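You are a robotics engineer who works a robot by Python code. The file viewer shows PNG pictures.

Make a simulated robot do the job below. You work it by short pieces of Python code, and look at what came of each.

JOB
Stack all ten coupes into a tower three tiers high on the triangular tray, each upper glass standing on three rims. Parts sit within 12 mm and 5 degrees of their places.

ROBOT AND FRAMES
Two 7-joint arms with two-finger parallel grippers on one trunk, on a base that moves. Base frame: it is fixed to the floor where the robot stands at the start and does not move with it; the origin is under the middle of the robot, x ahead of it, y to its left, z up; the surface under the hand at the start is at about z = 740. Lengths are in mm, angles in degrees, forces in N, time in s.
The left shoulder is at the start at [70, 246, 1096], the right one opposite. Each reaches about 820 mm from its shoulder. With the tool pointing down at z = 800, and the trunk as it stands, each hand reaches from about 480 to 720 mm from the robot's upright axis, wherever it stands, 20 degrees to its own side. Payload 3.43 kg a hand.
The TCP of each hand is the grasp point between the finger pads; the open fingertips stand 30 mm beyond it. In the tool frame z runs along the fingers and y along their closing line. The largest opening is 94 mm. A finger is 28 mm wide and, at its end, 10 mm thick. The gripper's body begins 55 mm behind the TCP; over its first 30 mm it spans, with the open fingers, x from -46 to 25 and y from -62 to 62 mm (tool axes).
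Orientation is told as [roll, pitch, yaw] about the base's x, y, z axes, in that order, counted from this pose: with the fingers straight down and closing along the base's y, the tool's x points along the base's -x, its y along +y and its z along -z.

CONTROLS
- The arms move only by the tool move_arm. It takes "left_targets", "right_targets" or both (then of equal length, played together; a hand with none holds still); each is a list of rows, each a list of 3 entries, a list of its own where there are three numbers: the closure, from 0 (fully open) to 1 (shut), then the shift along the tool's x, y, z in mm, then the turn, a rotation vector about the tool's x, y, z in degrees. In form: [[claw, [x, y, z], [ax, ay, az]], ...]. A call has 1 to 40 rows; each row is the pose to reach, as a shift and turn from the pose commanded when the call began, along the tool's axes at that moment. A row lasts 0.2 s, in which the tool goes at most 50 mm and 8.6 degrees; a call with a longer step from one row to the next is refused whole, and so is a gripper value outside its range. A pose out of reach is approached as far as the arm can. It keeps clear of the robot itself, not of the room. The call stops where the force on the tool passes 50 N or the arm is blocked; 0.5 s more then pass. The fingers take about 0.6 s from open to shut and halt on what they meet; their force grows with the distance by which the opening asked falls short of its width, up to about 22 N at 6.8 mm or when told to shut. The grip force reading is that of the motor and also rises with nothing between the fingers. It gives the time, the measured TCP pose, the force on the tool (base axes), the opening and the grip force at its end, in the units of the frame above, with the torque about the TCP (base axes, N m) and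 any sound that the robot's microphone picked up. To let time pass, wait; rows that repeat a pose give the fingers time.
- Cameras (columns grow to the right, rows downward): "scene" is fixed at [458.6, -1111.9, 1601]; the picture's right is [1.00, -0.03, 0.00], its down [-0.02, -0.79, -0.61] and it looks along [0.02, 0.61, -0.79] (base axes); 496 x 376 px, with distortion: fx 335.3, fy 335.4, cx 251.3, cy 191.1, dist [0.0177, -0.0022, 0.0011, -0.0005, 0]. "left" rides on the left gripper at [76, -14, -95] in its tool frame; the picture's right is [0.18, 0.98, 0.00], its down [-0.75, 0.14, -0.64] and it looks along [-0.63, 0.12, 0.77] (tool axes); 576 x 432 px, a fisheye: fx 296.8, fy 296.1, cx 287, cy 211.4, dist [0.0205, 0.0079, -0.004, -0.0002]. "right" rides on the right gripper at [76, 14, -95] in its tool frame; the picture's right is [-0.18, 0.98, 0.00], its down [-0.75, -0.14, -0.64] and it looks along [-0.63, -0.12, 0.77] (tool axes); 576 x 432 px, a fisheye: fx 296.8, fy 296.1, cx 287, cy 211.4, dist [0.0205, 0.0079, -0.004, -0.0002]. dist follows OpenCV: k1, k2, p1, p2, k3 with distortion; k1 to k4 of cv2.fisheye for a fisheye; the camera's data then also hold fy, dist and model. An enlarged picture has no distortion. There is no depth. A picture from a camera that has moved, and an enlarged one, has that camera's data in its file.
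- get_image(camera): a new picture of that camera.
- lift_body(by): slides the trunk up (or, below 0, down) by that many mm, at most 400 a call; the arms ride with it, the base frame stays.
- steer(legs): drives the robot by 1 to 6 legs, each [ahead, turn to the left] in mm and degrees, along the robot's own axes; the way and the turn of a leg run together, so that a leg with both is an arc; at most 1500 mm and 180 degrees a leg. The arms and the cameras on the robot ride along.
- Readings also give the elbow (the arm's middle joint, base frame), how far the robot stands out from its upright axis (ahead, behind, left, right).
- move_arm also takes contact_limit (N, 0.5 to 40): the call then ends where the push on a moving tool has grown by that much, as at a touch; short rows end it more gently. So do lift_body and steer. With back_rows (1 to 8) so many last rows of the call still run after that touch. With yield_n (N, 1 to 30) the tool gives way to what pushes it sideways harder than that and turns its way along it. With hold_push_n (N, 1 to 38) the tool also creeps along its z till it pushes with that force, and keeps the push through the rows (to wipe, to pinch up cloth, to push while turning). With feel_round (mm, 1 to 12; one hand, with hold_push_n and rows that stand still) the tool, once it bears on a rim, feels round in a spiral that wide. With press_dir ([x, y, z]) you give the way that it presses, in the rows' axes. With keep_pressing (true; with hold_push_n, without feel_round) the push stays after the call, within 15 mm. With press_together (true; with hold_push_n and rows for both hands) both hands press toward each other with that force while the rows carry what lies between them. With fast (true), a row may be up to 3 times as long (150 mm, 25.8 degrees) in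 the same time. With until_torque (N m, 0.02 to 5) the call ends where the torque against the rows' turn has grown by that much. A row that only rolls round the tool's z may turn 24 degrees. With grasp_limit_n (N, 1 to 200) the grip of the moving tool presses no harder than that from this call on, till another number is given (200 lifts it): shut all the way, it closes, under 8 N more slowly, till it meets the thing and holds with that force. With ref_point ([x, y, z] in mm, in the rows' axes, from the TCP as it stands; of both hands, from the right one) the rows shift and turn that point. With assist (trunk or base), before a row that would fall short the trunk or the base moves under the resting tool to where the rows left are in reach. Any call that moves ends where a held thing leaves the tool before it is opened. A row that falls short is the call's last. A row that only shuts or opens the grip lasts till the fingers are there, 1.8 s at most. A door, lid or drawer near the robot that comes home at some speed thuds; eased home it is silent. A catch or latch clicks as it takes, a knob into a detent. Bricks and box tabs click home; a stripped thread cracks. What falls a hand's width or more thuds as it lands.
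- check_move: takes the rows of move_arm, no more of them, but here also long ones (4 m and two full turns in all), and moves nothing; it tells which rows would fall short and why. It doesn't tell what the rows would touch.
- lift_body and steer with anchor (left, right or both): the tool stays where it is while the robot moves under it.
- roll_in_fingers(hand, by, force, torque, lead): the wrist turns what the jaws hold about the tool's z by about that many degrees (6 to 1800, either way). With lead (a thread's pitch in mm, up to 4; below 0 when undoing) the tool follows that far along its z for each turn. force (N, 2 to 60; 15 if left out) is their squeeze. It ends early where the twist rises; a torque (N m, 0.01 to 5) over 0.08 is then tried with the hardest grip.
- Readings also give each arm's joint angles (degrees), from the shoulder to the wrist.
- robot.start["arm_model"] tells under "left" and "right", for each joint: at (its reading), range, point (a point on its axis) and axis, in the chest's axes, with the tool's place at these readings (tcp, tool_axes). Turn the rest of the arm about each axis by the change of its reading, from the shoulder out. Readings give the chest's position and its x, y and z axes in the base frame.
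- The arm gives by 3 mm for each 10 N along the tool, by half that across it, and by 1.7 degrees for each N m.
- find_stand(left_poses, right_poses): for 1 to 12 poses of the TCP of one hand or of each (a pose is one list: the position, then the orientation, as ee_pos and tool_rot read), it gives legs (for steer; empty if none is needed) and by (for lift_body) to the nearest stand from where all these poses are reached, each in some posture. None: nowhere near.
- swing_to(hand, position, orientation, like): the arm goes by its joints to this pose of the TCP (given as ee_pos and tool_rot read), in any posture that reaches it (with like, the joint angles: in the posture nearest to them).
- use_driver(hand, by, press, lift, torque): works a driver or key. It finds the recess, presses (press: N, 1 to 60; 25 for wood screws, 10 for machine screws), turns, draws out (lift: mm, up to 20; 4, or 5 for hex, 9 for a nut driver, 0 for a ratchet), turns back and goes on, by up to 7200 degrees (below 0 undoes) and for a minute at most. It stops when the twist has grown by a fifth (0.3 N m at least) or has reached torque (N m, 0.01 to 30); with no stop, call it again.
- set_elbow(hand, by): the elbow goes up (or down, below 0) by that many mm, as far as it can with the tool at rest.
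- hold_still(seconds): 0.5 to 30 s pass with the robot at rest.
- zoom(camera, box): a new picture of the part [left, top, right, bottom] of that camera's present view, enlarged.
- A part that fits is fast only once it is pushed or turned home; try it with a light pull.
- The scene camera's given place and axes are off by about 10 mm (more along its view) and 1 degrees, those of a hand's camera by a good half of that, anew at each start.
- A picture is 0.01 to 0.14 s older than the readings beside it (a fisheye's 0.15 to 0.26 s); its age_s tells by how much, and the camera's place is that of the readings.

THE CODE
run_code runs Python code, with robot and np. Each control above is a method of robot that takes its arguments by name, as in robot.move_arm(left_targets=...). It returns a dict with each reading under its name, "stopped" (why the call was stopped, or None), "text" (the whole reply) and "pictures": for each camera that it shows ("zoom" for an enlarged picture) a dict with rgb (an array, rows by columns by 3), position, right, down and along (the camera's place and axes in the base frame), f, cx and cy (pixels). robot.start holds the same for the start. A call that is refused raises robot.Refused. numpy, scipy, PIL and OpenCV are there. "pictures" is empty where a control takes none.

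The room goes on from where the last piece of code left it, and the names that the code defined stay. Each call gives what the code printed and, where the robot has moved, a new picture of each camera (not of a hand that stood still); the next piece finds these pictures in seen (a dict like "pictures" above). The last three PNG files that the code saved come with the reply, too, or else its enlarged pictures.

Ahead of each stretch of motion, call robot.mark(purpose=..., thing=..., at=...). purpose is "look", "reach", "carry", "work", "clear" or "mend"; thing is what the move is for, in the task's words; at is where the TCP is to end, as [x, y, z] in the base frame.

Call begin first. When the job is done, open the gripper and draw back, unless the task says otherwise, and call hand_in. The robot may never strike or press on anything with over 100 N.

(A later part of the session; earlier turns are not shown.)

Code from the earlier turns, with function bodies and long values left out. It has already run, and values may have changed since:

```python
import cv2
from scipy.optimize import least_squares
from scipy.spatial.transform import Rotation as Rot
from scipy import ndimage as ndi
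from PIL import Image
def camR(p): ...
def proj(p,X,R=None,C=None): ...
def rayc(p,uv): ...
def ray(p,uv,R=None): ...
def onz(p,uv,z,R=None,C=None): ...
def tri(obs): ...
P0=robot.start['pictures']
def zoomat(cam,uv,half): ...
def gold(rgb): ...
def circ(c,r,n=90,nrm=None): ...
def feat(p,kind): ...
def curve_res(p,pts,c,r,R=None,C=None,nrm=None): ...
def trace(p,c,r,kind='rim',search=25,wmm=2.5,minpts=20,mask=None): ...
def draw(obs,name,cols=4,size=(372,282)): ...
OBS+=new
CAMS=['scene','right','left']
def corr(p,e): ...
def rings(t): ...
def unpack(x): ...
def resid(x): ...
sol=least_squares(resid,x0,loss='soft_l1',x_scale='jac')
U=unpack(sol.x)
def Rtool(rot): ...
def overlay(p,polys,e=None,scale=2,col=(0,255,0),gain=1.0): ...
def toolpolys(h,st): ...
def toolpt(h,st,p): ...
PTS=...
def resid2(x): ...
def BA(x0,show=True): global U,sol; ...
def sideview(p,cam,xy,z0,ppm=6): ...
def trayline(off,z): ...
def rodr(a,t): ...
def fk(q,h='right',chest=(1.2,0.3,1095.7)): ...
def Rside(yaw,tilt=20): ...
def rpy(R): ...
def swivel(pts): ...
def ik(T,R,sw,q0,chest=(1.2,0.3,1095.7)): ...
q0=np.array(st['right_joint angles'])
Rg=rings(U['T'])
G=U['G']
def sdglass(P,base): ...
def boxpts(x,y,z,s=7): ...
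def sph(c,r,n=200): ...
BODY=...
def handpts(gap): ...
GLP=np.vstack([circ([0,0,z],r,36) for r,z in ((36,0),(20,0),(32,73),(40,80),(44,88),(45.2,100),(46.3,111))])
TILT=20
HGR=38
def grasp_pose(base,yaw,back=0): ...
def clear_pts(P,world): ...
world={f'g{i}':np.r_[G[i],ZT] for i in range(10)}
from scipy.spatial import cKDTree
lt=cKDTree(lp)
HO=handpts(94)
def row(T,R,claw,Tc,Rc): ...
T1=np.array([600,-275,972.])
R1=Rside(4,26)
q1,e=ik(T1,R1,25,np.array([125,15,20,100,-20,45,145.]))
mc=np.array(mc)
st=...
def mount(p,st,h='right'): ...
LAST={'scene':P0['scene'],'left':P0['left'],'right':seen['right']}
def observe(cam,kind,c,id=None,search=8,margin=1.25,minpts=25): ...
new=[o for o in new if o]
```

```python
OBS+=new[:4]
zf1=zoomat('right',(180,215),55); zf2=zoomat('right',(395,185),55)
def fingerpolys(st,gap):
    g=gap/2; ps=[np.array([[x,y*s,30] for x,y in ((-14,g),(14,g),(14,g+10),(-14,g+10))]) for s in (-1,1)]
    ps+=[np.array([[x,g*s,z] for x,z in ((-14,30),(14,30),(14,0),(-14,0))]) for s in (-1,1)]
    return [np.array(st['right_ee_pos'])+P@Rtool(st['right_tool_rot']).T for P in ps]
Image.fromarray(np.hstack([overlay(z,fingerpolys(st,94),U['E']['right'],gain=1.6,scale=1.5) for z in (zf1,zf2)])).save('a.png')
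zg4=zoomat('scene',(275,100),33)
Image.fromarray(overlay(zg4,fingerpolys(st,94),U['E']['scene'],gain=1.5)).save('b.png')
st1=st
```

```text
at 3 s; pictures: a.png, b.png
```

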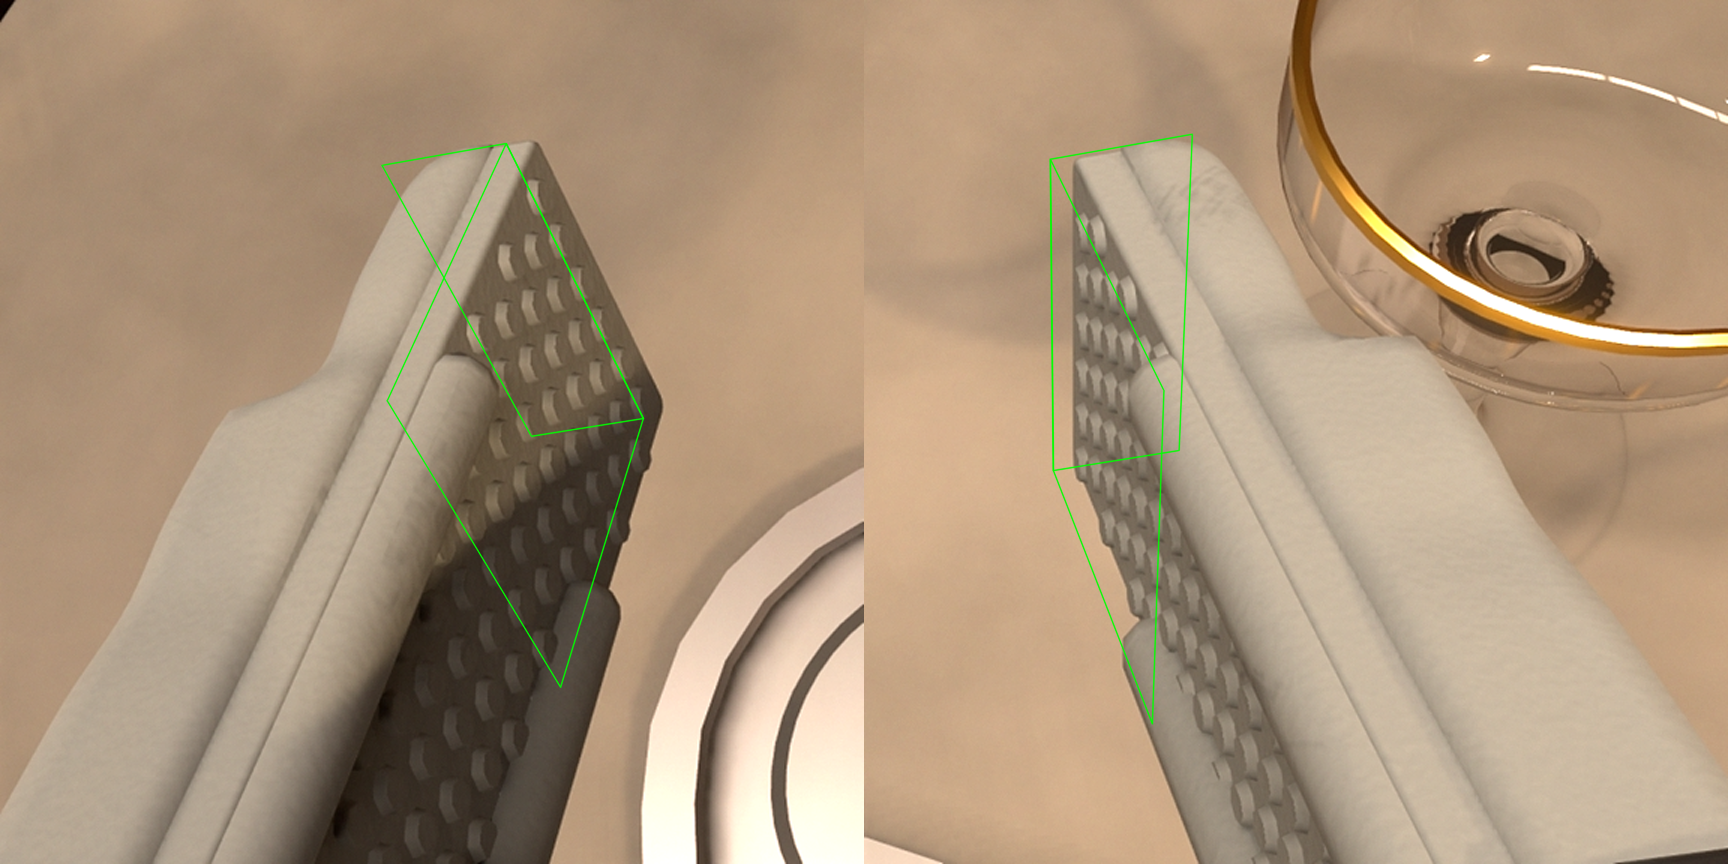

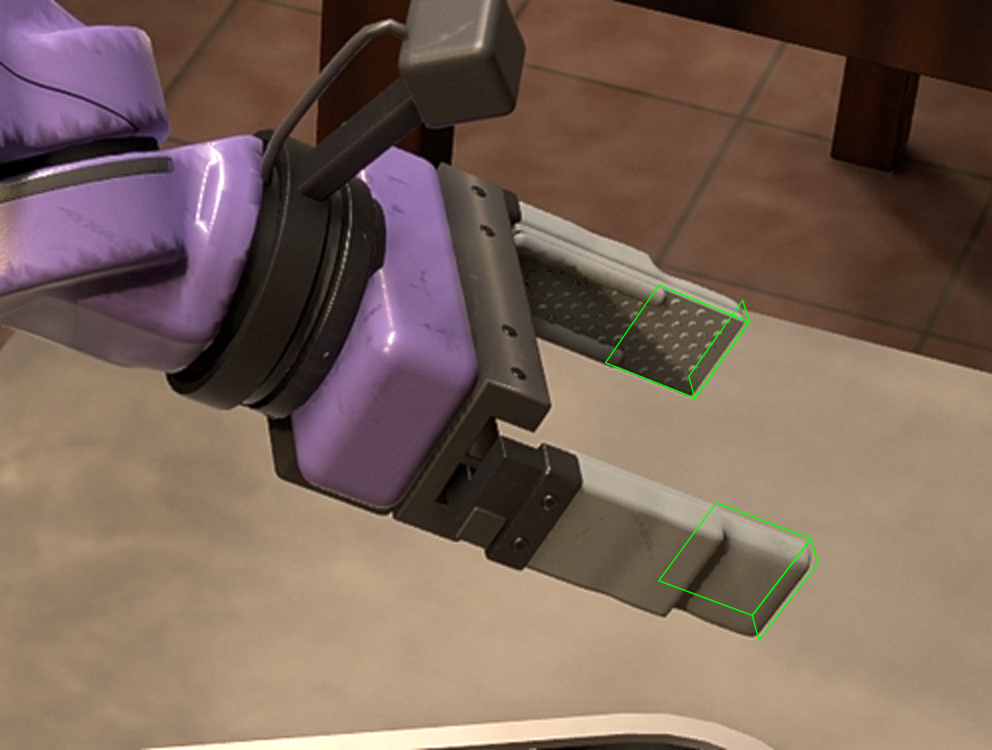

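```python
DG=17.5
def addpt(p,cam,tp,uv,scale,s,off=0): PTS.append(dict(p=p,cam=cam,X=toolpt('right',st1,tp),uv=(np.array(uv,float)-[off,0]+.5)/scale-.5,s=np.array([s,s])))
addpt(zf1,'right',[14,-47,30],(536,138),1.5,7); addpt(zf1,'right',[-14,-47,30],(665,407),1.5,7)
addpt(zf2,'right',[14,47,30],(1074,154),1.5,7,864); addpt(zf2,'right',[-14,47,30],(1074,467),1.5,7,864)
addpt(zg4,'scene',[14,-47,30],(746,318),2,1.5); addpt(zg4,'scene',[-14,-47,30],(694,396),2,1.5)
def vkey(o): return (o['cam'],)+tuple(np.round(o['p']['position'],1))
def BA2():
    global U,XB,VE
    views=sorted({vkey(o) for o in OBS+PTS if o['cam']=='right'})
    def e(u,V,o): return u['E'][o['cam']]+(V[views.index(vkey(o))] if o['cam']=='right' else 0)
    def f(x):
        u=unpack(x); V=x[46:].reshape(-1,6); out=[]
        for o in OBS:
            R,C=corr(o['p'],e(u,V,o))
            if o['kind']=='rim': c=np.r_[u['G'][o['id']],u['zr']]; r=u['rr']; s=0.35*o['sc']+0.4
            else: c=np.r_[rings(u['T'])[o['id']],u['zt']]; r=u['rt']; s=0.4
            out.append(curve_res(o['p'],o['pts'][::4],c,r,R,C)/s)
        for o in PTS:
            R,C=corr(o['p'],e(u,V,o)); out.append((proj(o['p'],o['X'],R,C)[0]-o['uv'])/o['s'])
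        for c,(a,b) in zip(CAMS,((10,1),(5,.6),(5,.6))): out.append(u['E'][c]/np.array([a,a,a*1.5,b,b,b]))
        out.append((V/[.6,.6,.6,.12,.12,.12]).ravel())
        return np.concatenate(out)
    s=least_squares(f,np.r_[XB,np.zeros(6*len(views))],loss='soft_l1',f_scale=2,x_scale='jac'); XB=s.x[:46]; U=unpack(s.x); VE=s.x[46:].reshape(-1,6)
    sd=unpack(np.sqrt(np.diag(np.linalg.inv(s.jac.T@s.jac)))); print(s.cost,len(s.fun))
    for k in U: print(k,U[k],'\n  sd',sd[k] if k!='G' else sd[k].mean(0))
    print(rings(U['T'])); print(VE)
XB=sol.x.copy(); BA2()
```

```text
74.10392574104615 1055
E {'scene': array([  0.5 ,  -2.32, -14.83,  -0.83,  -0.46,   1.3 ]), 'right': array([ -0.13,  -3.93, -12.35,   0.52,  -0.86,  -0.28]), 'left': array([-2.9 , -7.11, -5.26, -0.01,  0.11,  0.1 ])} 
  sd {'scene': array([1.51, 1.02, 2.75, 0.02, 0.06, 0.08]), 'right': array([0.59, 0.56, 0.83, 0.1 , 0.1 , 0.15]), 'left': array([0.94, 0.63, 0.75, 0.03, 0.07, 0.08])}
G [[ 787.78 -248.05]
 [ 727.46 -422.38]
 [ 587.36 -553.94]
 [ 408.08 -474.96]
 [ 235.86 -587.85]
 [ 373.49 -643.3 ]
 [ 530.02 -689.69]
 [ 252.17 -792.  ]
 [ 433.71 -854.88]
 [ 564.16 -871.05]] 
  sd [0.89 1.04]
zr 848.5884111088185 
  sd 0.8566679178199886
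rr 45.36231142584309 
  sd 0.1356358124905263
T [ 542.62 -264.95    6.84   96.49] 
  sd [0.42 0.43 0.1  0.28]
zt 741.3096691495278 
  sd 1.1077172579197438
rt 37.63360478430727 
  sd 0.11037593082654207
[[ 440.18 -221.13]
 [ 535.98 -209.64]
 [ 631.78 -198.15]
 [ 498.03 -298.35]
 [ 593.83 -286.86]
 [ 555.88 -375.58]]
[[ 0.18 -0.12  0.56 -0.1   0.1  -0.21]
 [-0.18  0.07 -0.64  0.13 -0.13  0.19]]
at 3 s; pictures: none, as the robot has not moved
```

```python
np.set_printoptions(precision=1)
G=U['G'].copy(); Rg=rings(U['T']); HR=110.3; ZT=U['zr']-HR
world={f'g{i}':np.r_[G[i],ZT] for i in range(10)}
CMD=dict(T=T1.copy(),R=R1.copy(),claw=0.0); OPEN=0.55
def yt(R): return np.degrees(np.arctan2(R[1,2],R[0,2])),np.degrees(np.arcsin(-R[2,2]))
def wp(T,R): return np.r_[T,yt(R)]
def mkpath(wps,blend=45,vmax=45,acc=16,vend=None):
    # wps: rows of x,y,z,yaw,tilt ; corners rounded, speed eased in and out (mm per row)
    K=np.array([1,1,1,5.6,5.6]); W=np.array([wp(CMD['T'],CMD['R'])]+[np.array(w,float) for w in wps])*K
    bl=np.broadcast_to(blend,len(W)-2) if len(W)>2 else []
    P=[W[0]]
    for i in range(1,len(W)-1):
        a,b=W[i-1]-W[i],W[i+1]-W[i]; la,lb=np.linalg.norm(a),np.linalg.norm(b)
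        A=W[i]+a/la*min(bl[i-1],la*(0.8 if i==1 else .5)); B=W[i]+b/lb*min(bl[i-1],lb*(0.8 if i==len(W)-2 else .5))
        for t in np.linspace(0,1,15): P.append((1-t)**2*A+2*t*(1-t)*W[i]+t*t*B)
    P.append(W[-1]); P=np.array(P); s=np.r_[0,np.cumsum(np.linalg.norm(np.diff(P,axis=0),axis=1)+1e-9)]
    ss=np.linspace(0,s[-1],400); Q=np.array([np.interp(ss,s,P[:,k]) for k in range(5)]).T; ds=ss[1]
    tn=np.gradient(ndi.gaussian_filter1d(Q,max(1,3/ds),axis=0,mode='nearest'),ds,axis=0); tn/=np.linalg.norm(tn,axis=1)[:,None]
    kap=np.linalg.norm(np.gradient(tn,ds,axis=0),axis=1)
    v=np.minimum(vmax,np.sqrt(1.2*acc/np.maximum(kap,1e-6))); v[0]=0; v[-1]=0
    for i in range(1,400): v[i]=min(v[i],np.sqrt(v[i-1]**2+2*acc*ds))
    for i in range(398,-1,-1): v[i]=min(v[i],np.sqrt(v[i+1]**2+2*(vend or acc*0.6)*ds))
    t=np.r_[0,np.cumsum(2*ds/(v[1:]+v[:-1]))]; n=int(np.ceil(t[-1]))
    tt=np.linspace(0,t[-1],n+1)[1:]; Q=np.array([np.interp(tt,t,Q[:,k]) for k in range(5)]).T/K
    return [(q[:3],Rside(q[3],q[4])) for q in Q]
def checkpath(path,gap=43,held=None,skip=()):
    w={k:v for k,v in world.items() if k not in skip}; H=handpts(gap); a=[];b=[];l=[];d=[];zs=[]
    full=[(CMD['T'],CMD['R'])]+path; full=full+[((p[0]+q[0])/2,Rside(*((np.array(yt(p[1]))+yt(q[1]))/2))) for p,q in zip(full[:-1],full[1:])]
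    lt=cKDTree(toolpt('left',st,[0,0,0])+handpts(94)@Rtool(st['left_tool_rot']).T)
    sh=np.array(st['chest position'])+np.array(st['chest axes']).T@[70,-246,0]
    for T,R in full:
        P=T+H@R.T; a.append(clear_pts(P,w)); l.append(lt.query(P)[0].min()); d.append(np.linalg.norm(T-190*R[:,2]-sh)); zs.append(P[:,2].min())
        if held is not None: b.append(clear_pts(GLP+T+R@held,w))
    ma=min(a,key=lambda x:x[0]); mb=min(b,key=lambda x:x[0]) if b else (99,None)
    print('rows',len(path),'hand',ma,'glass',mb,'left',round(min(l)),'wrist dist',round(min(d)),round(max(d)),'minz',round(min(zs)))
    return ma[0],mb[0]
def mkrows(path,claw):
    cl=np.broadcast_to(claw,len(path)); return [row(T,R,c,CMD['T'],CMD['R']) for (T,R),c in zip(path,cl)]
def brief(r):
    Rm=Rtool(r['right_tool_rot'])
    print('t',r['time_s'],'stopped',r['stopped'],'| pos',r['right_ee_pos'],'err',np.array(r['right_ee_pos'])-CMD['T'],'rot err',np.degrees(Rot.from_matrix(Rm@CMD['R'].T).as_rotvec()),'| F',r['right_wrist_force'],'M',r['right_ft_torque'],'gap',r['right_finger_gap'],r['right_grip_force'])
    print('   q',r['right_joint angles'],'elbow',r['right_elbow'],'chest',r['chest position'],'left',r['left_ee_pos'])
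    for ln in r['text'].split('\n'):
        if not ln.startswith(('time_s','left_','right_','trunk travel','robot x','stands out','chest ')): print('   >>',ln)
def go(path,claw=None,check=True,**kw):
    global st
    claw=CMD['claw'] if claw is None else claw; rows=mkrows(path,claw)
    if check:
        c=robot.check_move(right_targets=rows)
        if 'every row is in reach' not in c['text']: raise RuntimeError(c['text'])
    st=robot.move_arm(right_targets=rows,**kw)
    CMD.update(T=np.array(path[-1][0]),R=path[-1][1],claw=rows[-1][0]); brief(st)
    if st['stopped']: CMD['T']=np.array(st['right_ee_pos'])
    for c,p in st['pictures'].items(): LAST[c]=p
    return st
Tp,Rp=grasp_pose(world['g0'],0,70)
path=mkpath([wp(*grasp_pose(world['g0']+[0,0,15],0,115)),wp(Tp,Rp)])
a,b=checkpath(path)
if a>10: go(path,np.minimum(1,np.arange(1,len(path)+1)/4)*OPEN); print(st['pictures'].keys())
```

```text
rows 9 hand (16.5, 'g0') glass (99, None) left 80 wrist dist 363 508 minz 783
t 5.5 stopped None | pos [706.0, -248.0, 805.1] err [ 0.4  0.  -1.1] rot err [-0.2  0.3  0. ] | F [0.4, -0.1, 0.2] M [-0.05, -0.01, -0.01] gap 42.2 0.1
   q [105.0, 19.0, 20.2, 82.5, -17.5, 50.4, 142.4] elbow [344.7, -328.8, 1142.1] chest [1.3, 0.4, 1095.6] left [419.4, -61.2, 994.2]
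   >> right joints allow a turn about the tool's z of: [130.0, -120.0]
dict_keys([])
at 6 s; pictures: scene, right
```

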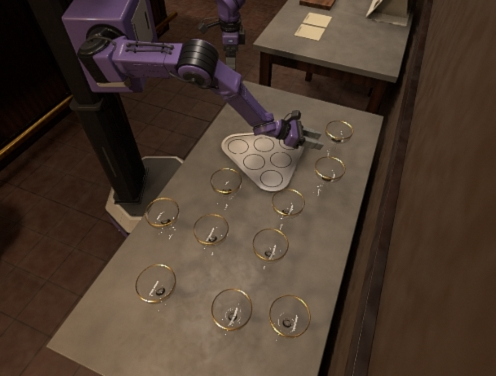

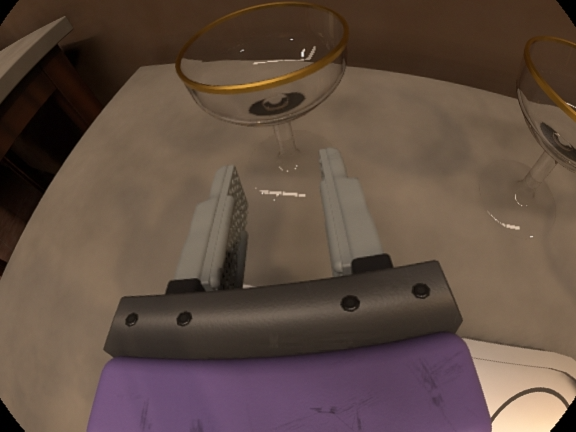

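```python
def feat(p,kind):
    if kind=='rim':
        lo=0.30 if p.get('cam')=='scene' else 0.43
        g=gold(p['rgb']); f=np.clip((g-lo)/0.13,0,1)*(p['rgb'][...,0]>45)
        w=np.clip((p['rgb'][...,0].astype(float)-205)/25,0,1)
        return np.maximum(f,w)
    a=p['rgb'].astype(float).mean(2); bg=ndi.grey_closing(a,size=(21,21))
    return np.clip((bg-a)/(bg+5)/0.35,0,1)
def pic(cam):
    p=robot.get_image(camera=cam)['pictures'][cam]; p['cam']=cam; LAST[cam]=p; return p
def corrected(p):
    zc=dict(p); R,C=corr(p,U['E'][p['cam']]); zc.update(position=C,right=R[0],down=R[1],along=R[2]); return zc
def glasspolys(b): return [circ(np.array(b)+[0,0,z],r) for r,z in ((36,1),(6,18),(6,38),(U['rr'],HR))]
def near(c,name='',p=None,search=6):
    p=pic('right') if p is None else p
    o=trace(corrected(p),c,U['rr'],search=search,wmm=3.2)
    if o is None: print(name,'not found'); return None
    o['pc']=o['p']; o['p']=p
    s=least_squares(lambda x:curve_res(o['pc'],o['pts'],x,U['rr']),c,loss='soft_l1'); o['cl']=s.x
    print(name,'free',o['c'],'tilt',np.degrees(o['nrm']),'level',s.x,'d',s.x-c,'n',o['n'],'rms',round(o['rms'],2),round(s.fun.std(),2))
    return o
o=near(world['g0']+[0,0,HR],'g0')
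im=overlay(LAST['right'],glasspolys(world['g0'])+glasspolys(world['g1'])+fingerpolys(st,42.2),U['E']['right'],gain=1.6)
for x,y in o['pts']: cv2.circle(im,(int(2*x+1),int(2*y+1)),1,(255,0,255),-1)
Image.fromarray(im).save('a.png')
z=zoomat('right',(285,155),60); Image.fromarray(overlay(z,glasspolys(world['g0']),U['E']['right'],gain=1.9,scale=1.5)).save('b.png')
```

```text
g0 free [ 790.1 -248.3  849. ] tilt [-0.6 -0.4] level [ 789.9 -248.3  848.9] d [ 2.1 -0.3  0.3] n 86 rms 0.36 0.53
at 6 s; pictures: a.png, b.png
```

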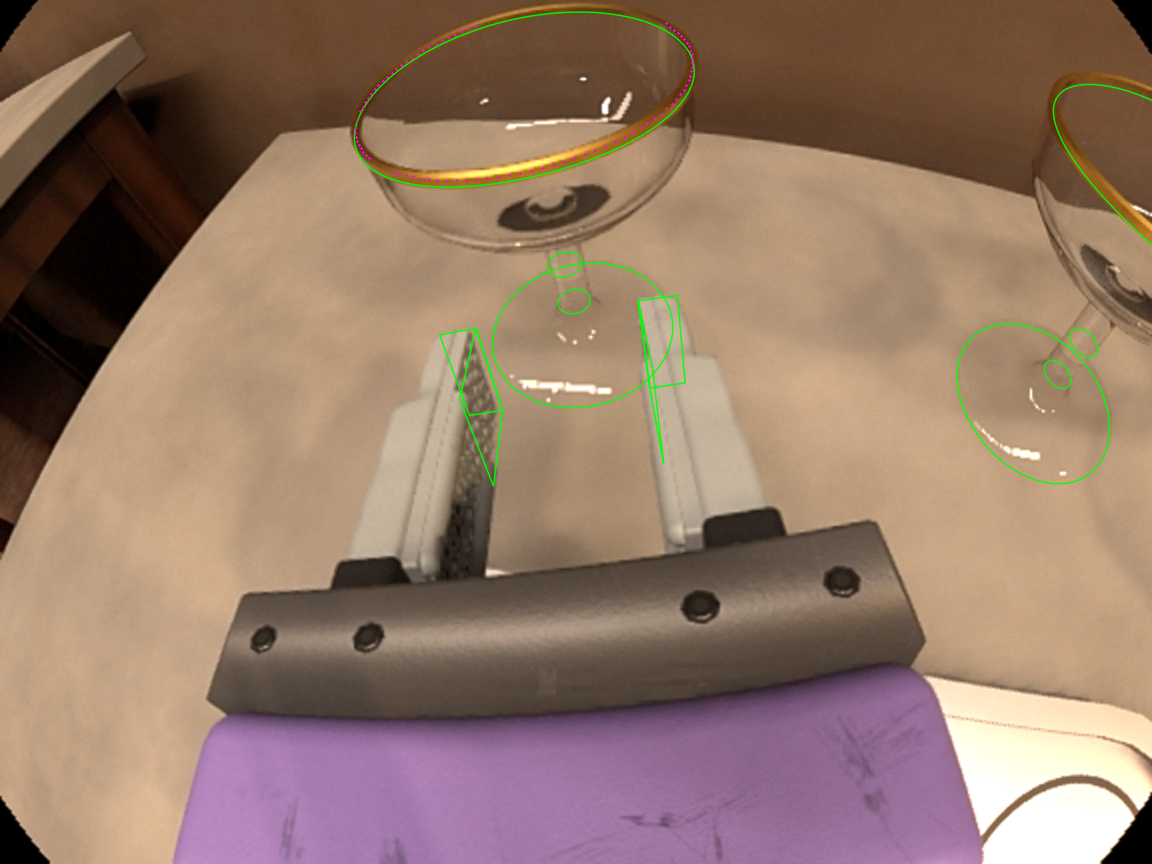

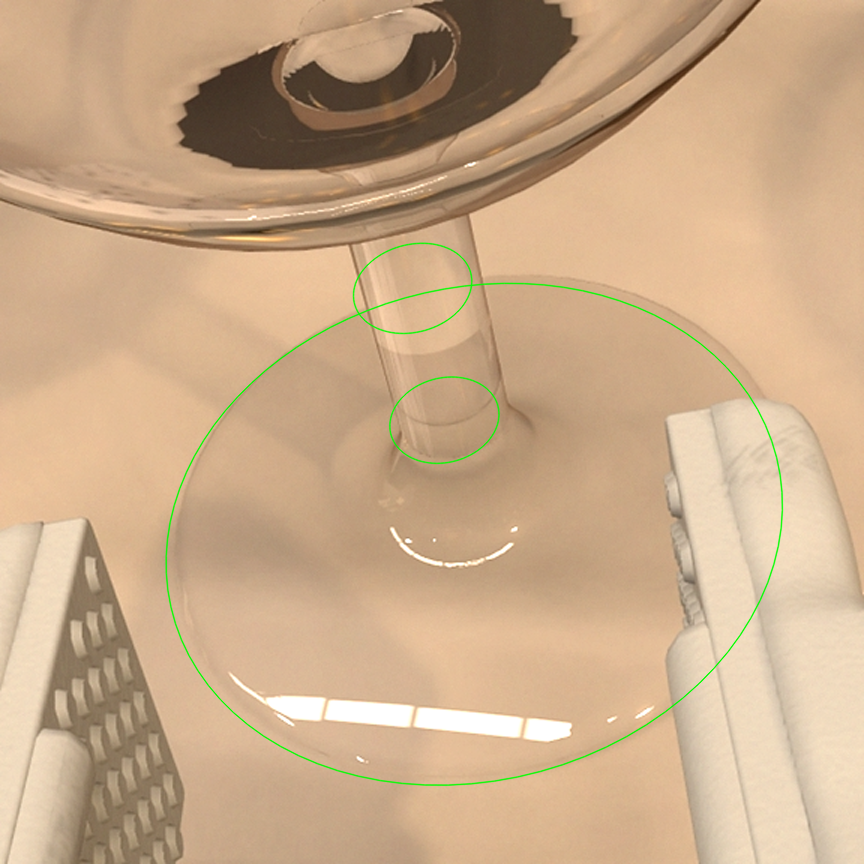

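```python
world['g0'][:2]=[789.3,-248.5]
def grip(g,yaw):
    T,R=grasp_pose(world[g]+[0,0,0.7],yaw)
    path=mkpath([wp(T,R)],vmax=30,acc=14); a,b=checkpath(path)
    assert a>2
    n=len(path); go(path+[path[-1]]*2,[OPEN]*(n+1)+[1.0],grasp_limit_n=16)
def heldinfo(name=''):
    T=np.array(st['right_ee_pos']); R=Rtool(st['right_tool_rot']); p=pic('right')
    # camera pose in tool axes is fixed: use it, not the noisy readings
    pt=dict(p); Rc=MR@CMD['R'].T; pt.update(position=CMD['T']+CMD['R']@MT,right=Rc[0],down=Rc[1],along=Rc[2])
    c=CMD['T']+DG*CMD['R'][:,2]+[0,0,HR-HGR]
    o=trace(pt,c,U['rr'],search=4,wmm=3.6)
    ax=Rot.from_rotvec([*o['nrm'],0]).apply([0,0,1]); yaw=yt(CMD['R'])[0]; Ry=Rot.from_euler('z',-yaw,degrees=True)
    print(name,'held rim off (fwd,left,up)',Ry.apply(o['c']-c).round(2).tolist(),'lean deg (fwd,left)',np.degrees(Ry.apply(ax)[:2]).round(2).tolist(),'n',o['n'],'rms',round(o['rms'],2))
    o['rim_tool']=CMD['R'].T@(o['c']-CMD['T']); o['ax_tool']=CMD['R'].T@ax
    return o
R_,C_=corr(zf1,U['E']['right']+VE[1]); Rt=Rtool(st1['right_tool_rot']); MT=Rt.T@(C_-np.array(st1['right_ee_pos'])); MR=R_@Rt; print(MT)
grip('g0',0)
h0=heldinfo()
Image.fromarray(overlay(h0['p'],glasspolys(CMD['T']+DG*CMD['R'][:,2]-[0,0,HGR]),gain=1.6)).save('a.png')
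```

```text
[ 86.8  16.4 -99.6]
rows 6 hand (9.4, 'g0') glass (99, None) left 119 wrist dist 508 579 minz 760
t 8.7 stopped None | pos [773.9, -249.2, 783.7] err [ 1.  -0.7  0.7] rot err [-0.2  0.2  0. ] | F [-0.6, -0.6, 0.3] M [-0.01, 0.01, 0.01] gap 12.2 12.8
   q [91.3, 14.2, 25.7, 55.4, -14.3, 34.8, 146.6] elbow [353.3, -302.1, 1076.4] chest [1.2, 0.5, 1095.6] left [419.2, -61.1, 994.2]
   >> right joints allow a turn about the tool's z of: [130.0, -160.0]
 held rim off (fwd,left,up) [-1.28, 0.93, 0.19] lean deg (fwd,left) [-0.15, 0.69] n 92 rms 0.54
at 9 s; pictures: scene, right, a.png
```

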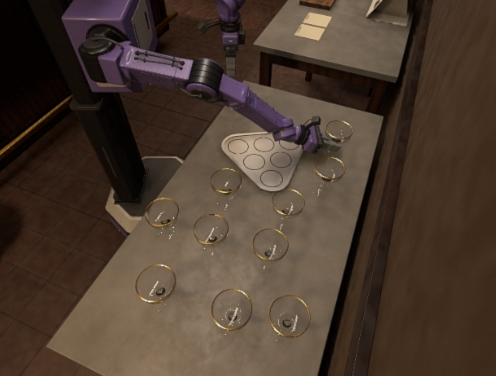

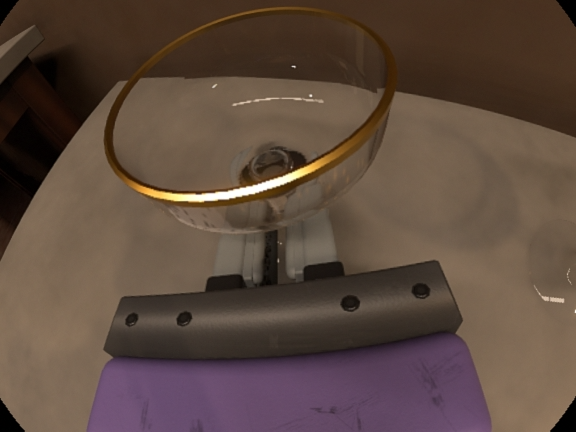

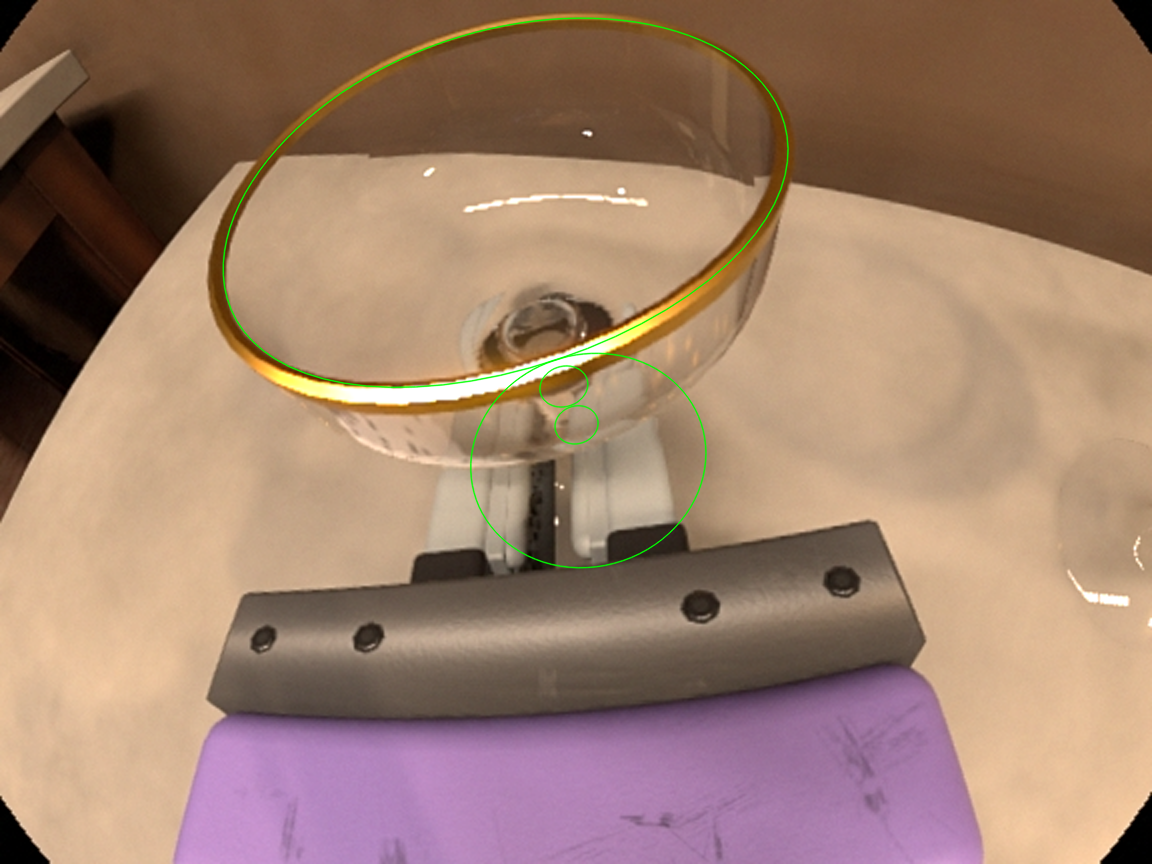

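```python
ZF=U['zt']; Tw=U['T'].copy(); Tw[3]=97.3; Rw=rings(Tw)
slots={f'r{j}':np.r_[Rw[j],ZF] for j in range(6)}
HELD=Rside(0,TILT).T@np.array([0,0,-HGR])+[0,0,DG]
def gw(base,yaw,dz=0,back=0,hb=0):
    f=np.array([np.cos(np.radians(yaw)),np.sin(np.radians(yaw)),0])
    return wp(*grasp_pose(np.array(base)+[0,0,dz]-hb*f,yaw,back))
b0=world.pop('g0')
path=mkpath([gw(b0,0,42),gw(slots['r2'],7,38),gw(slots['r2'],7,7)],blend=25,vmax=38,acc=12)
a,b=checkpath(path,12,HELD)
robot.mark(purpose='carry',thing='first coupe, to the bottom tier on the tray',at=gw(slots['r2'],7)[:3].round().tolist())
if min(a,b)>10: go(path)
h=heldinfo()
c=CMD['T']+CMD['R']@h['rim_tool']
new=[observe(cam,'rim',c,0) for cam in ('scene','left')]
draw([o for o in new if o],'a.png',2,(560,480))
z=zoomat('scene',(290,132),31); Image.fromarray(overlay(z,glasspolys(c-[0,0,HR]),U['E']['scene'],gain=1.3)).save('b.png')
```

```text
rows 12 hand (65.7, 'g1') glass (92.0, 'g1') left 67 wrist dist 431 579 minz 760
t 11.6 stopped None | pos [614.3, -198.6, 803.7] err [-1.9  1.  11.4] rot err [ 0.4 -1.4 -0.1] | F [-7.3, -0.9, 23.0] M [0.01, -0.32, -0.04] gap 12.4 13.8
   q [109.8, 19.0, 17.7, 102.8, -29.2, 68.1, 139.1] elbow [336.9, -332.4, 1163.5] chest [-4.5, 0.3, 1096.1] left [416.7, -60.7, 995.9]
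   >> right joints allow a turn about the tool's z of: [130.0, -100.0]
 held rim off (fwd,left,up) [8.77, 0.86, -12.96] lean deg (fwd,left) [13.4, 0.58] n 92 rms 0.56
scene rim 0 c [ 635.2 -193.8  856. ] d [-5.9  1.9 10.3] tilt [-0.9 11.8] n 119 rms 0.27 sc 1.7
left rim 0 none
at 12 s; pictures: scene, right, left, a.png, b.png
```

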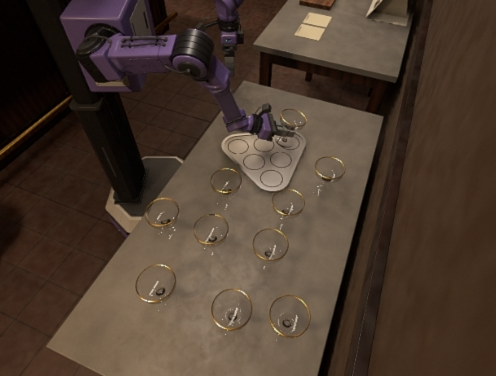

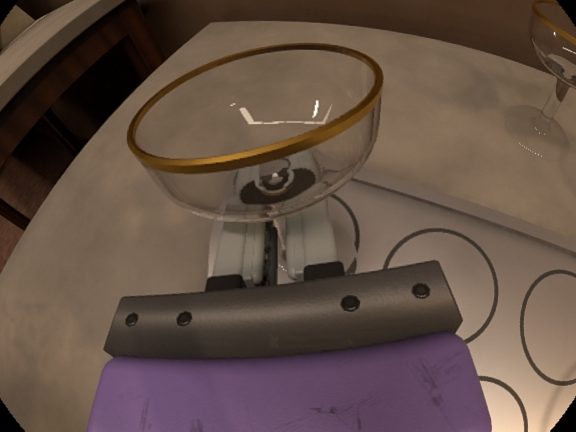

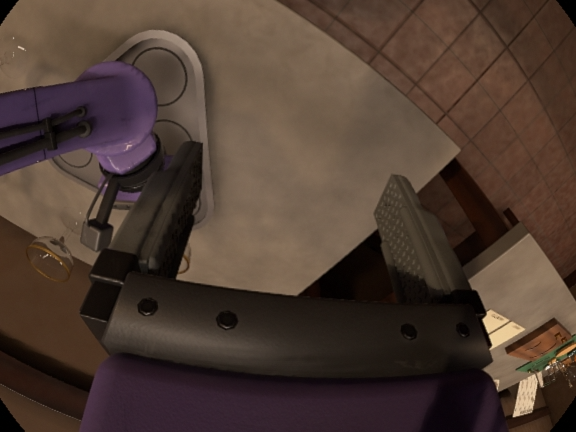

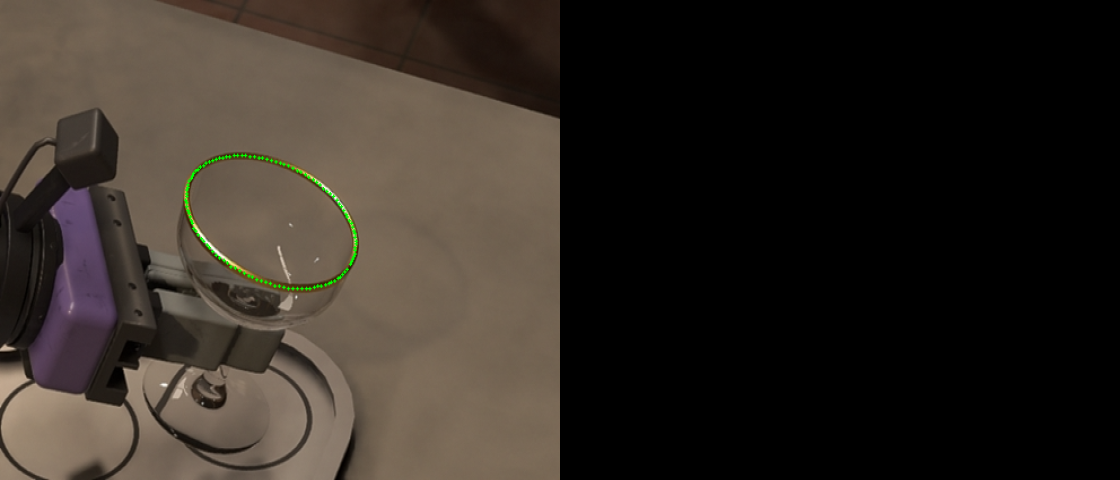

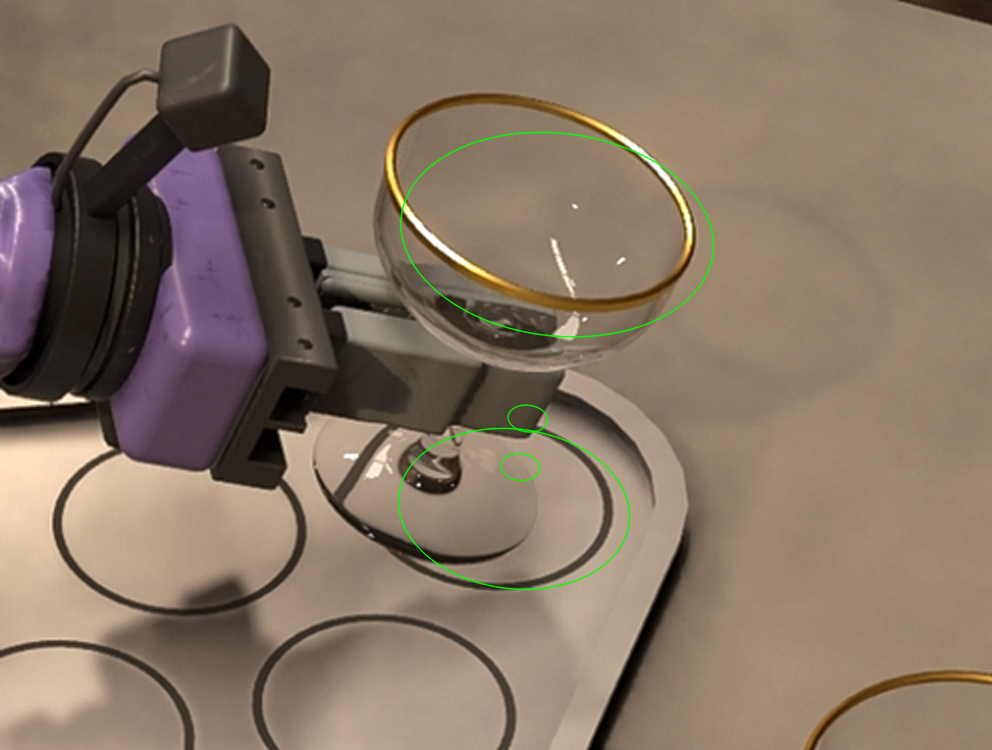

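```python
new=[observe('scene','ring',np.r_[Rg[j],U['zt']],j,search=4) for j in (3,4,5)]
z=zoomat('scene',(252,125),34)
Tm=np.array(st['right_ee_pos']); Rm=Rtool(st['right_tool_rot']); t,r,p,ax=fk(st['right_joint angles'],'right',st['chest position'])
Wc=Tm-190*Rm[:,2]; print(Wc,p[5],t,ax[4:].round(2).tolist())
def disc(c,a,r):
    u=np.cross(a,[0.1,0.3,1]); u/=np.linalg.norm(u); v=np.cross(a,u); t=np.linspace(0,2*np.pi,60); return c+r*(np.outer(np.cos(t),u)+np.outer(np.sin(t),v))
polys=[Wc[None],disc(Wc,ax[5],42),disc(Wc+30*ax[5],ax[5],40),disc(Wc-30*ax[5],ax[5],40)]
Image.fromarray(overlay(z,polys,U['E']['scene'],gain=1.5)).save('a.png')
z2=zoomat('left',(120,130),75); Image.fromarray(overlay(z2,polys,U['E']['left'],gain=1.8,scale=1.5)).save('b.png')
print(st['text'])
```

```text
scene ring 3 c [ 498.1 -298.2  741.1] d [ 0.1  0.2 -0.2] tilt [-0.  -0.1] n 118 rms 0.1 sc 1.7
scene ring 4 c [ 593.7 -287.9  742.5] d [-0.2 -1.   1.2] tilt [-0.2 -0.1] n 118 rms 0.12 sc 1.7
scene ring 5 c [ 555.8 -375.7  741.6] d [-0.1 -0.2  0.3] tilt [-0.  0.] n 120 rms 0.08 sc 1.8
[ 435.5 -220.3  864.3] [ 433.5 -221.1  862. ] [ 612.1 -199.3  800.9] [[0.21, 0.35, -0.91], [0.37, -0.61, -0.7], [0.94, 0.11, -0.32]]
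time_s: 11.6
left_ee_pos: [416.7, -60.7, 995.9]
left_tool_rot: [0.1, -0.3, 0.0]
left_wrist_force: [-0.3, 0.6, -0.2]
left_ft_torque: [0.0, 0.01, 0.0]
left_finger_gap: 93.8
left_grip_force: 0.0
left_joint angles: [120.7, 7.7, 73.5, 93.1, 92.4, 93.4, -130.2]
left_elbow: [324.9, 255.2, 1240.5]
right_ee_pos: [614.3, -198.6, 803.7]
right_tool_rot: [-0.6, 71.4, -173.7]
right_wrist_force: [-7.3, -0.9, 23.0]
right_ft_torque: [0.01, -0.32, -0.04]
right_finger_gap: 12.4
right_grip_force: 13.8
right_joint angles: [109.8, 19.0, 17.7, 102.8, -29.2, 68.1, 139.1]
right_elbow: [336.9, -332.4, 1163.5]
right joints allow a turn about the tool's z of: [130.0, -100.0]
trunk travel left (down, up): [-676.0, 164.0]
robot x, y, heading: [-1.0, -1.7, -0.2]
stands out: [648.0, 272.0, 319.0, 400.0]
chest position: [-4.5, 0.3, 1096.1]
chest axes: [[1.0, -0.0005, 0.0041], [0.0005, 1.0, -0.0007], [-0.0041, 0.0007, 1.0]]
at 12 s; pictures: a.png, b.png
```

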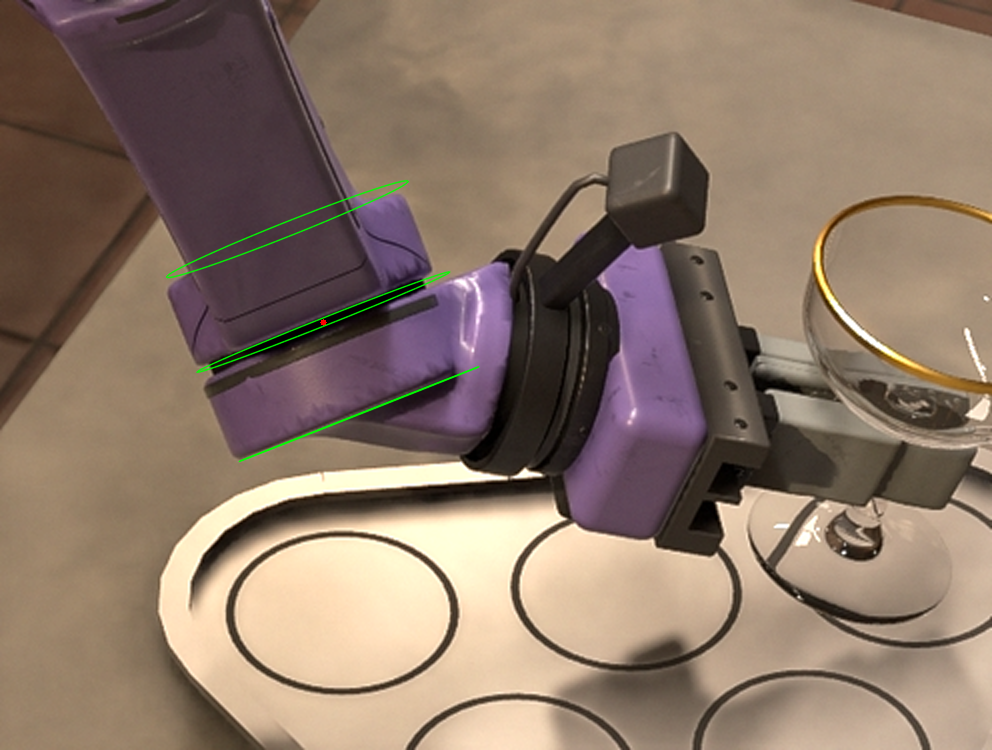

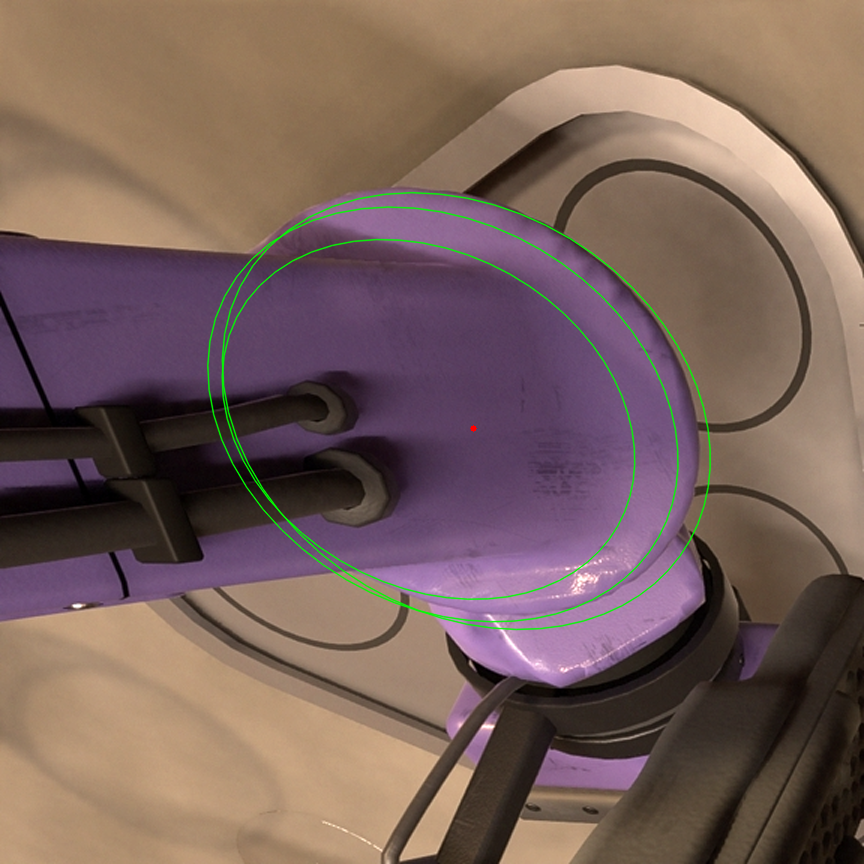

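```python
BODY=np.vstack([BODY[:-200],sph([0,0,-190],53)])
def held_base(h): return h['rim_tool']-HR*h['ax_tool']
def pose_for(base,yaw,h,dz=0):
    a=h['ax_tool']; tilt=np.degrees(np.arctan2(-a[2],a[0])); R=Rside(yaw,tilt)
    rim=R@h['rim_tool']; return np.array(base)+[0,0,HR+dz]-rim,R
T,R=pose_for(slots['r2'],7,h,12); print(T,yt(R),held_base(h))
path=mkpath([wp(CMD['T']+[0,0,26],Rside(7,19)),wp(T,R)],blend=15,vmax=22,acc=10)
checkpath(path,12,held_base(h))
for Ti,Ri in path:
    b=Ti+Ri@held_base(h); a=Ri@h['ax_tool']; print(b,round(b[2]-36*np.hypot(a[0],a[1])-ZF,1))
robot.mark(purpose='mend',thing='first coupe, which slid in the fingers',at=T.round().tolist())
go(path,grasp_limit_n=200)
h=heldinfo(); print(h['rim_tool'],h['ax_tool'].round(3).tolist())
c=CMD['T']+CMD['R']@h['rim_tool']
o=observe('scene','rim',c,0)
z=zoomat('scene',(280,132),33); Image.fromarray(overlay(z,glasspolys(c-[0,0,HR]),U['E']['scene'],gain=1.3)).save('b.png')
```

```text
[ 620.7 -199.9  805.8] (np.float64(7.000000000000001), np.float64(6.469757168054716)) [-50.8   0.3  17.9]
rows 8 hand (99, None) glass (99, None) left 85 wrist dist 434 457 minz 767
[ 615.8 -199.9  743. ] -6.7
[ 616.5 -199.8  755.5] 6.2
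[ 618.6 -199.7  762.1] 13.9
[ 622.6 -199.4  760. ] 13.7
[ 627.  -199.1  756.9] 12.8
[ 630.2 -198.9  754.9] 12.3
[ 632.  -198.7  753.7] 11.9
[ 632.7 -198.7  753.3] 11.6
t 13.6 stopped None | pos [620.8, -199.1, 805.4] err [ 0.1  0.8 -0.4] rot err [-0.1 -0.1 -0.2] | F [0.0, -0.2, -1.1] M [0.0, 0.03, -0.01] gap 12.3 22.0
   q [103.8, 17.1, 17.2, 98.7, -41.2, 85.5, 136.7] elbow [347.4, -322.1, 1135.1] chest [-0.1, -0.8, 1097.2] left [420.2, -60.9, 994.7]
   >> right joints allow a turn about the tool's z of: [60.0, -120.0]
Traceback (most recent call last):
  File "code23", line 14, in <module>
    h=heldinfo(); print(h['rim_tool'],h['ax_tool'].round(3).tolist())
  File "code20", line 14, in heldinfo
    ax=Rot.from_rotvec([*o['nrm'],0]).apply([0,0,1]); yaw=yt(CMD['R'])[0]; Ry=Rot.from_euler('z',-yaw,degrees=True)
                         ~^^^^^^^
TypeError: 'NoneType' object is not subscriptable
at 14 s; pictures: scene, right, left
```

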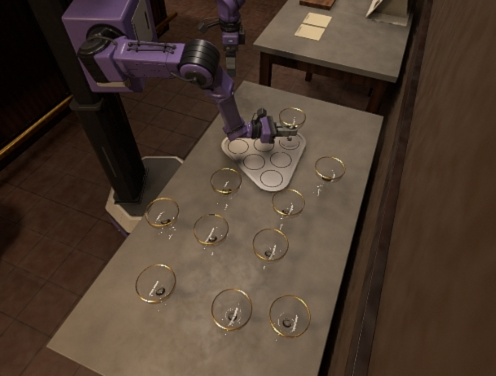

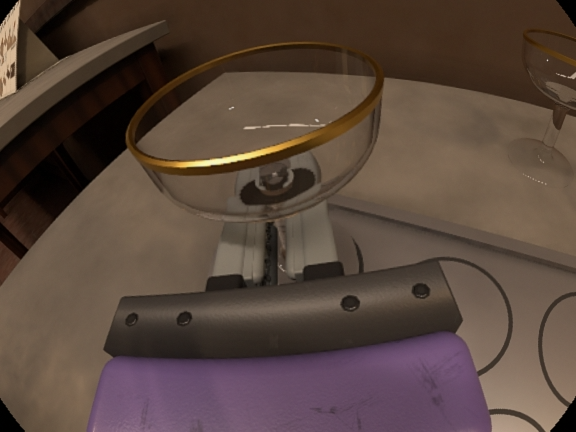

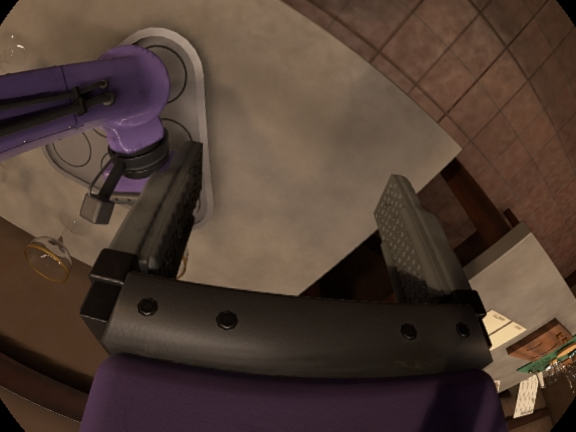

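```python
RIM0=Rside(0,TILT).T@np.array([0,0,HR-HGR])+[0,0,DG]
def heldinfo(name='',guess=None):
    p=pic('right'); pt=dict(p); Rc=MR@CMD['R'].T; pt.update(position=CMD['T']+CMD['R']@MT,right=Rc[0],down=Rc[1],along=Rc[2])
    c=CMD['T']+CMD['R']@(RIM0 if guess is None else guess)
    o=trace(pt,c,U['rr'],search=4,wmm=3.6)
    if o is None or o['n']<50: o=trace(pt,c,U['rr'],search=16,wmm=3.6)
    ax=Rot.from_rotvec([*o['nrm'],0]).apply([0,0,1]); yaw=yt(CMD['R'])[0]; Ry=Rot.from_euler('z',-yaw,degrees=True)
    o['off']=Ry.apply(o['c']-c); o['lean']=np.degrees(Ry.apply(ax)[:2])
    print(name,'held rim off (fwd,left,up)',o['off'].round(2).tolist(),'lean deg (fwd,left)',o['lean'].round(2).tolist(),'n',o['n'],'rms',round(o['rms'],2))
    o['rim_tool']=CMD['R'].T@(o['c']-CMD['T']); o['ax_tool']=CMD['R'].T@ax
    return o
h=heldinfo(guess=h['rim_tool'])
c=CMD['T']+CMD['R']@h['rim_tool']
o=observe('scene','rim',c,0)
z=zoomat('scene',(280,132),33); Image.fromarray(overlay(z,glasspolys(c-[0,0,HR]),U['E']['scene'],gain=1.3)).save('b.png')
```

```text
held rim off (fwd,left,up) [-0.72, -0.15, 0.43] lean deg (fwd,left) [-0.45, 0.56] n 98 rms 0.53
scene rim 0 c [ 630.1 -195.4  861.6] d [-1.7  2.4 -2.4] tilt [ 0.6 -0.5] n 120 rms 0.29 sc 1.8
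at 14 s; pictures: b.png
```

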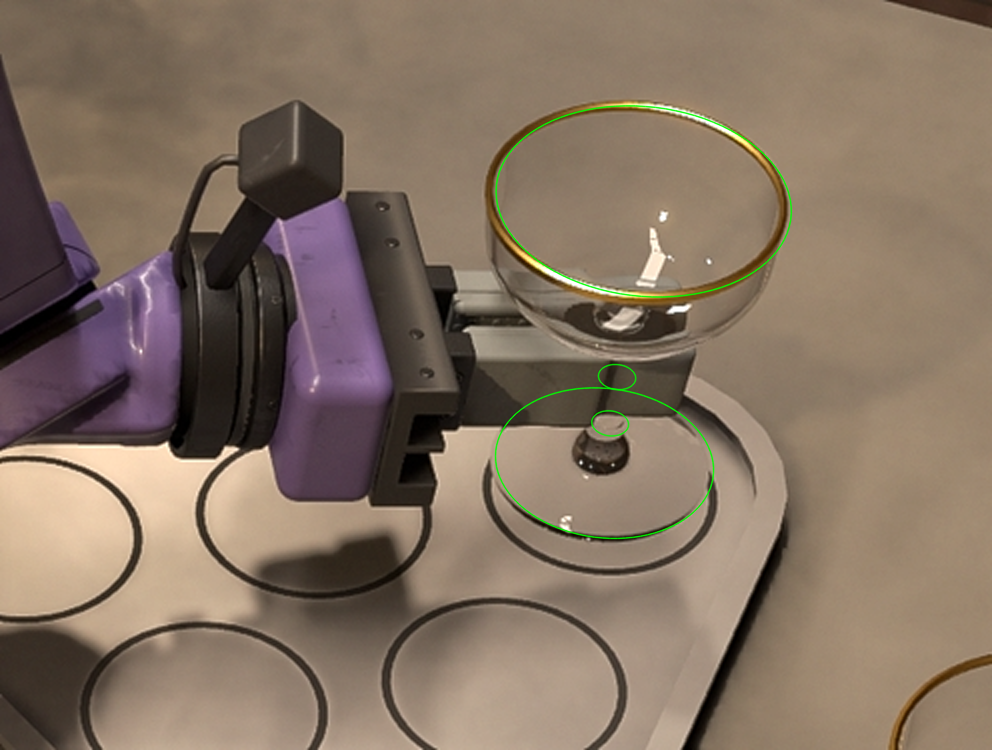

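```python
def lower(dxy,dz,limit=4):
    # ease down by dz with ever shorter rows
    steps=[]; left=dz
    while left>1e-6:
        s=min(left,float(np.clip(left*0.45,1.2,4.5))); steps.append(s); left-=s
    zs=np.cumsum(steps); T=CMD['T'].copy()
    path=[(T+np.r_[np.array(dxy)*min(1,(i+1)/2),-z],CMD['R']) for i,z in enumerate(zs)]
    return go(path,contact_limit=limit)
robot.mark(purpose='carry',thing='first coupe, onto its ring on the tray',at=(CMD['T']+[2,0,-13]).round().tolist())
lower([2,0],13.0)
h=heldinfo(guess=h['rim_tool'])
o=observe('scene','rim',slots['r2']+[0,0,HR],0)
```

```text
t 15.3 stopped stopped in row 6 (right hand): the force on the tool changed by as much as was asked; the commanded pose now lies on the row's line, as far along as the tool got | pos [623.0, -199.3, 795.7] err [0.3 0.6 2.9] rot err [-0.1 -0.1 -0.2] | F [0.3, -0.1, 1.2] M [-0.01, 0.04, -0.01] gap 12.3 21.9
   q [102.3, 15.8, 16.5, 96.7, -40.9, 85.7, 137.8] elbow [352.6, -319.0, 1127.2] chest [-1.0, 0.3, 1096.6] left [420.1, -60.8, 994.5]
   >> right joints allow a turn about the tool's z of: [60.0, -120.0]
   >> stopped in row 6 (right hand): the force on the tool changed by as much as was asked; the commanded pose now lies on the row's line, as far along as the tool got
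 held rim off (fwd,left,up) [0.13, 0.07, -0.07] lean deg (fwd,left) [-0.38, 0.5] n 103 rms 0.57
scene rim 0 c [ 632.5 -195.   850.9] d [-0.1  2.6 -0.7] tilt [ 0.6 -0.4] n 118 rms 0.26 sc 1.7
at 15 s; pictures: scene, right, 095_zoom.png
```

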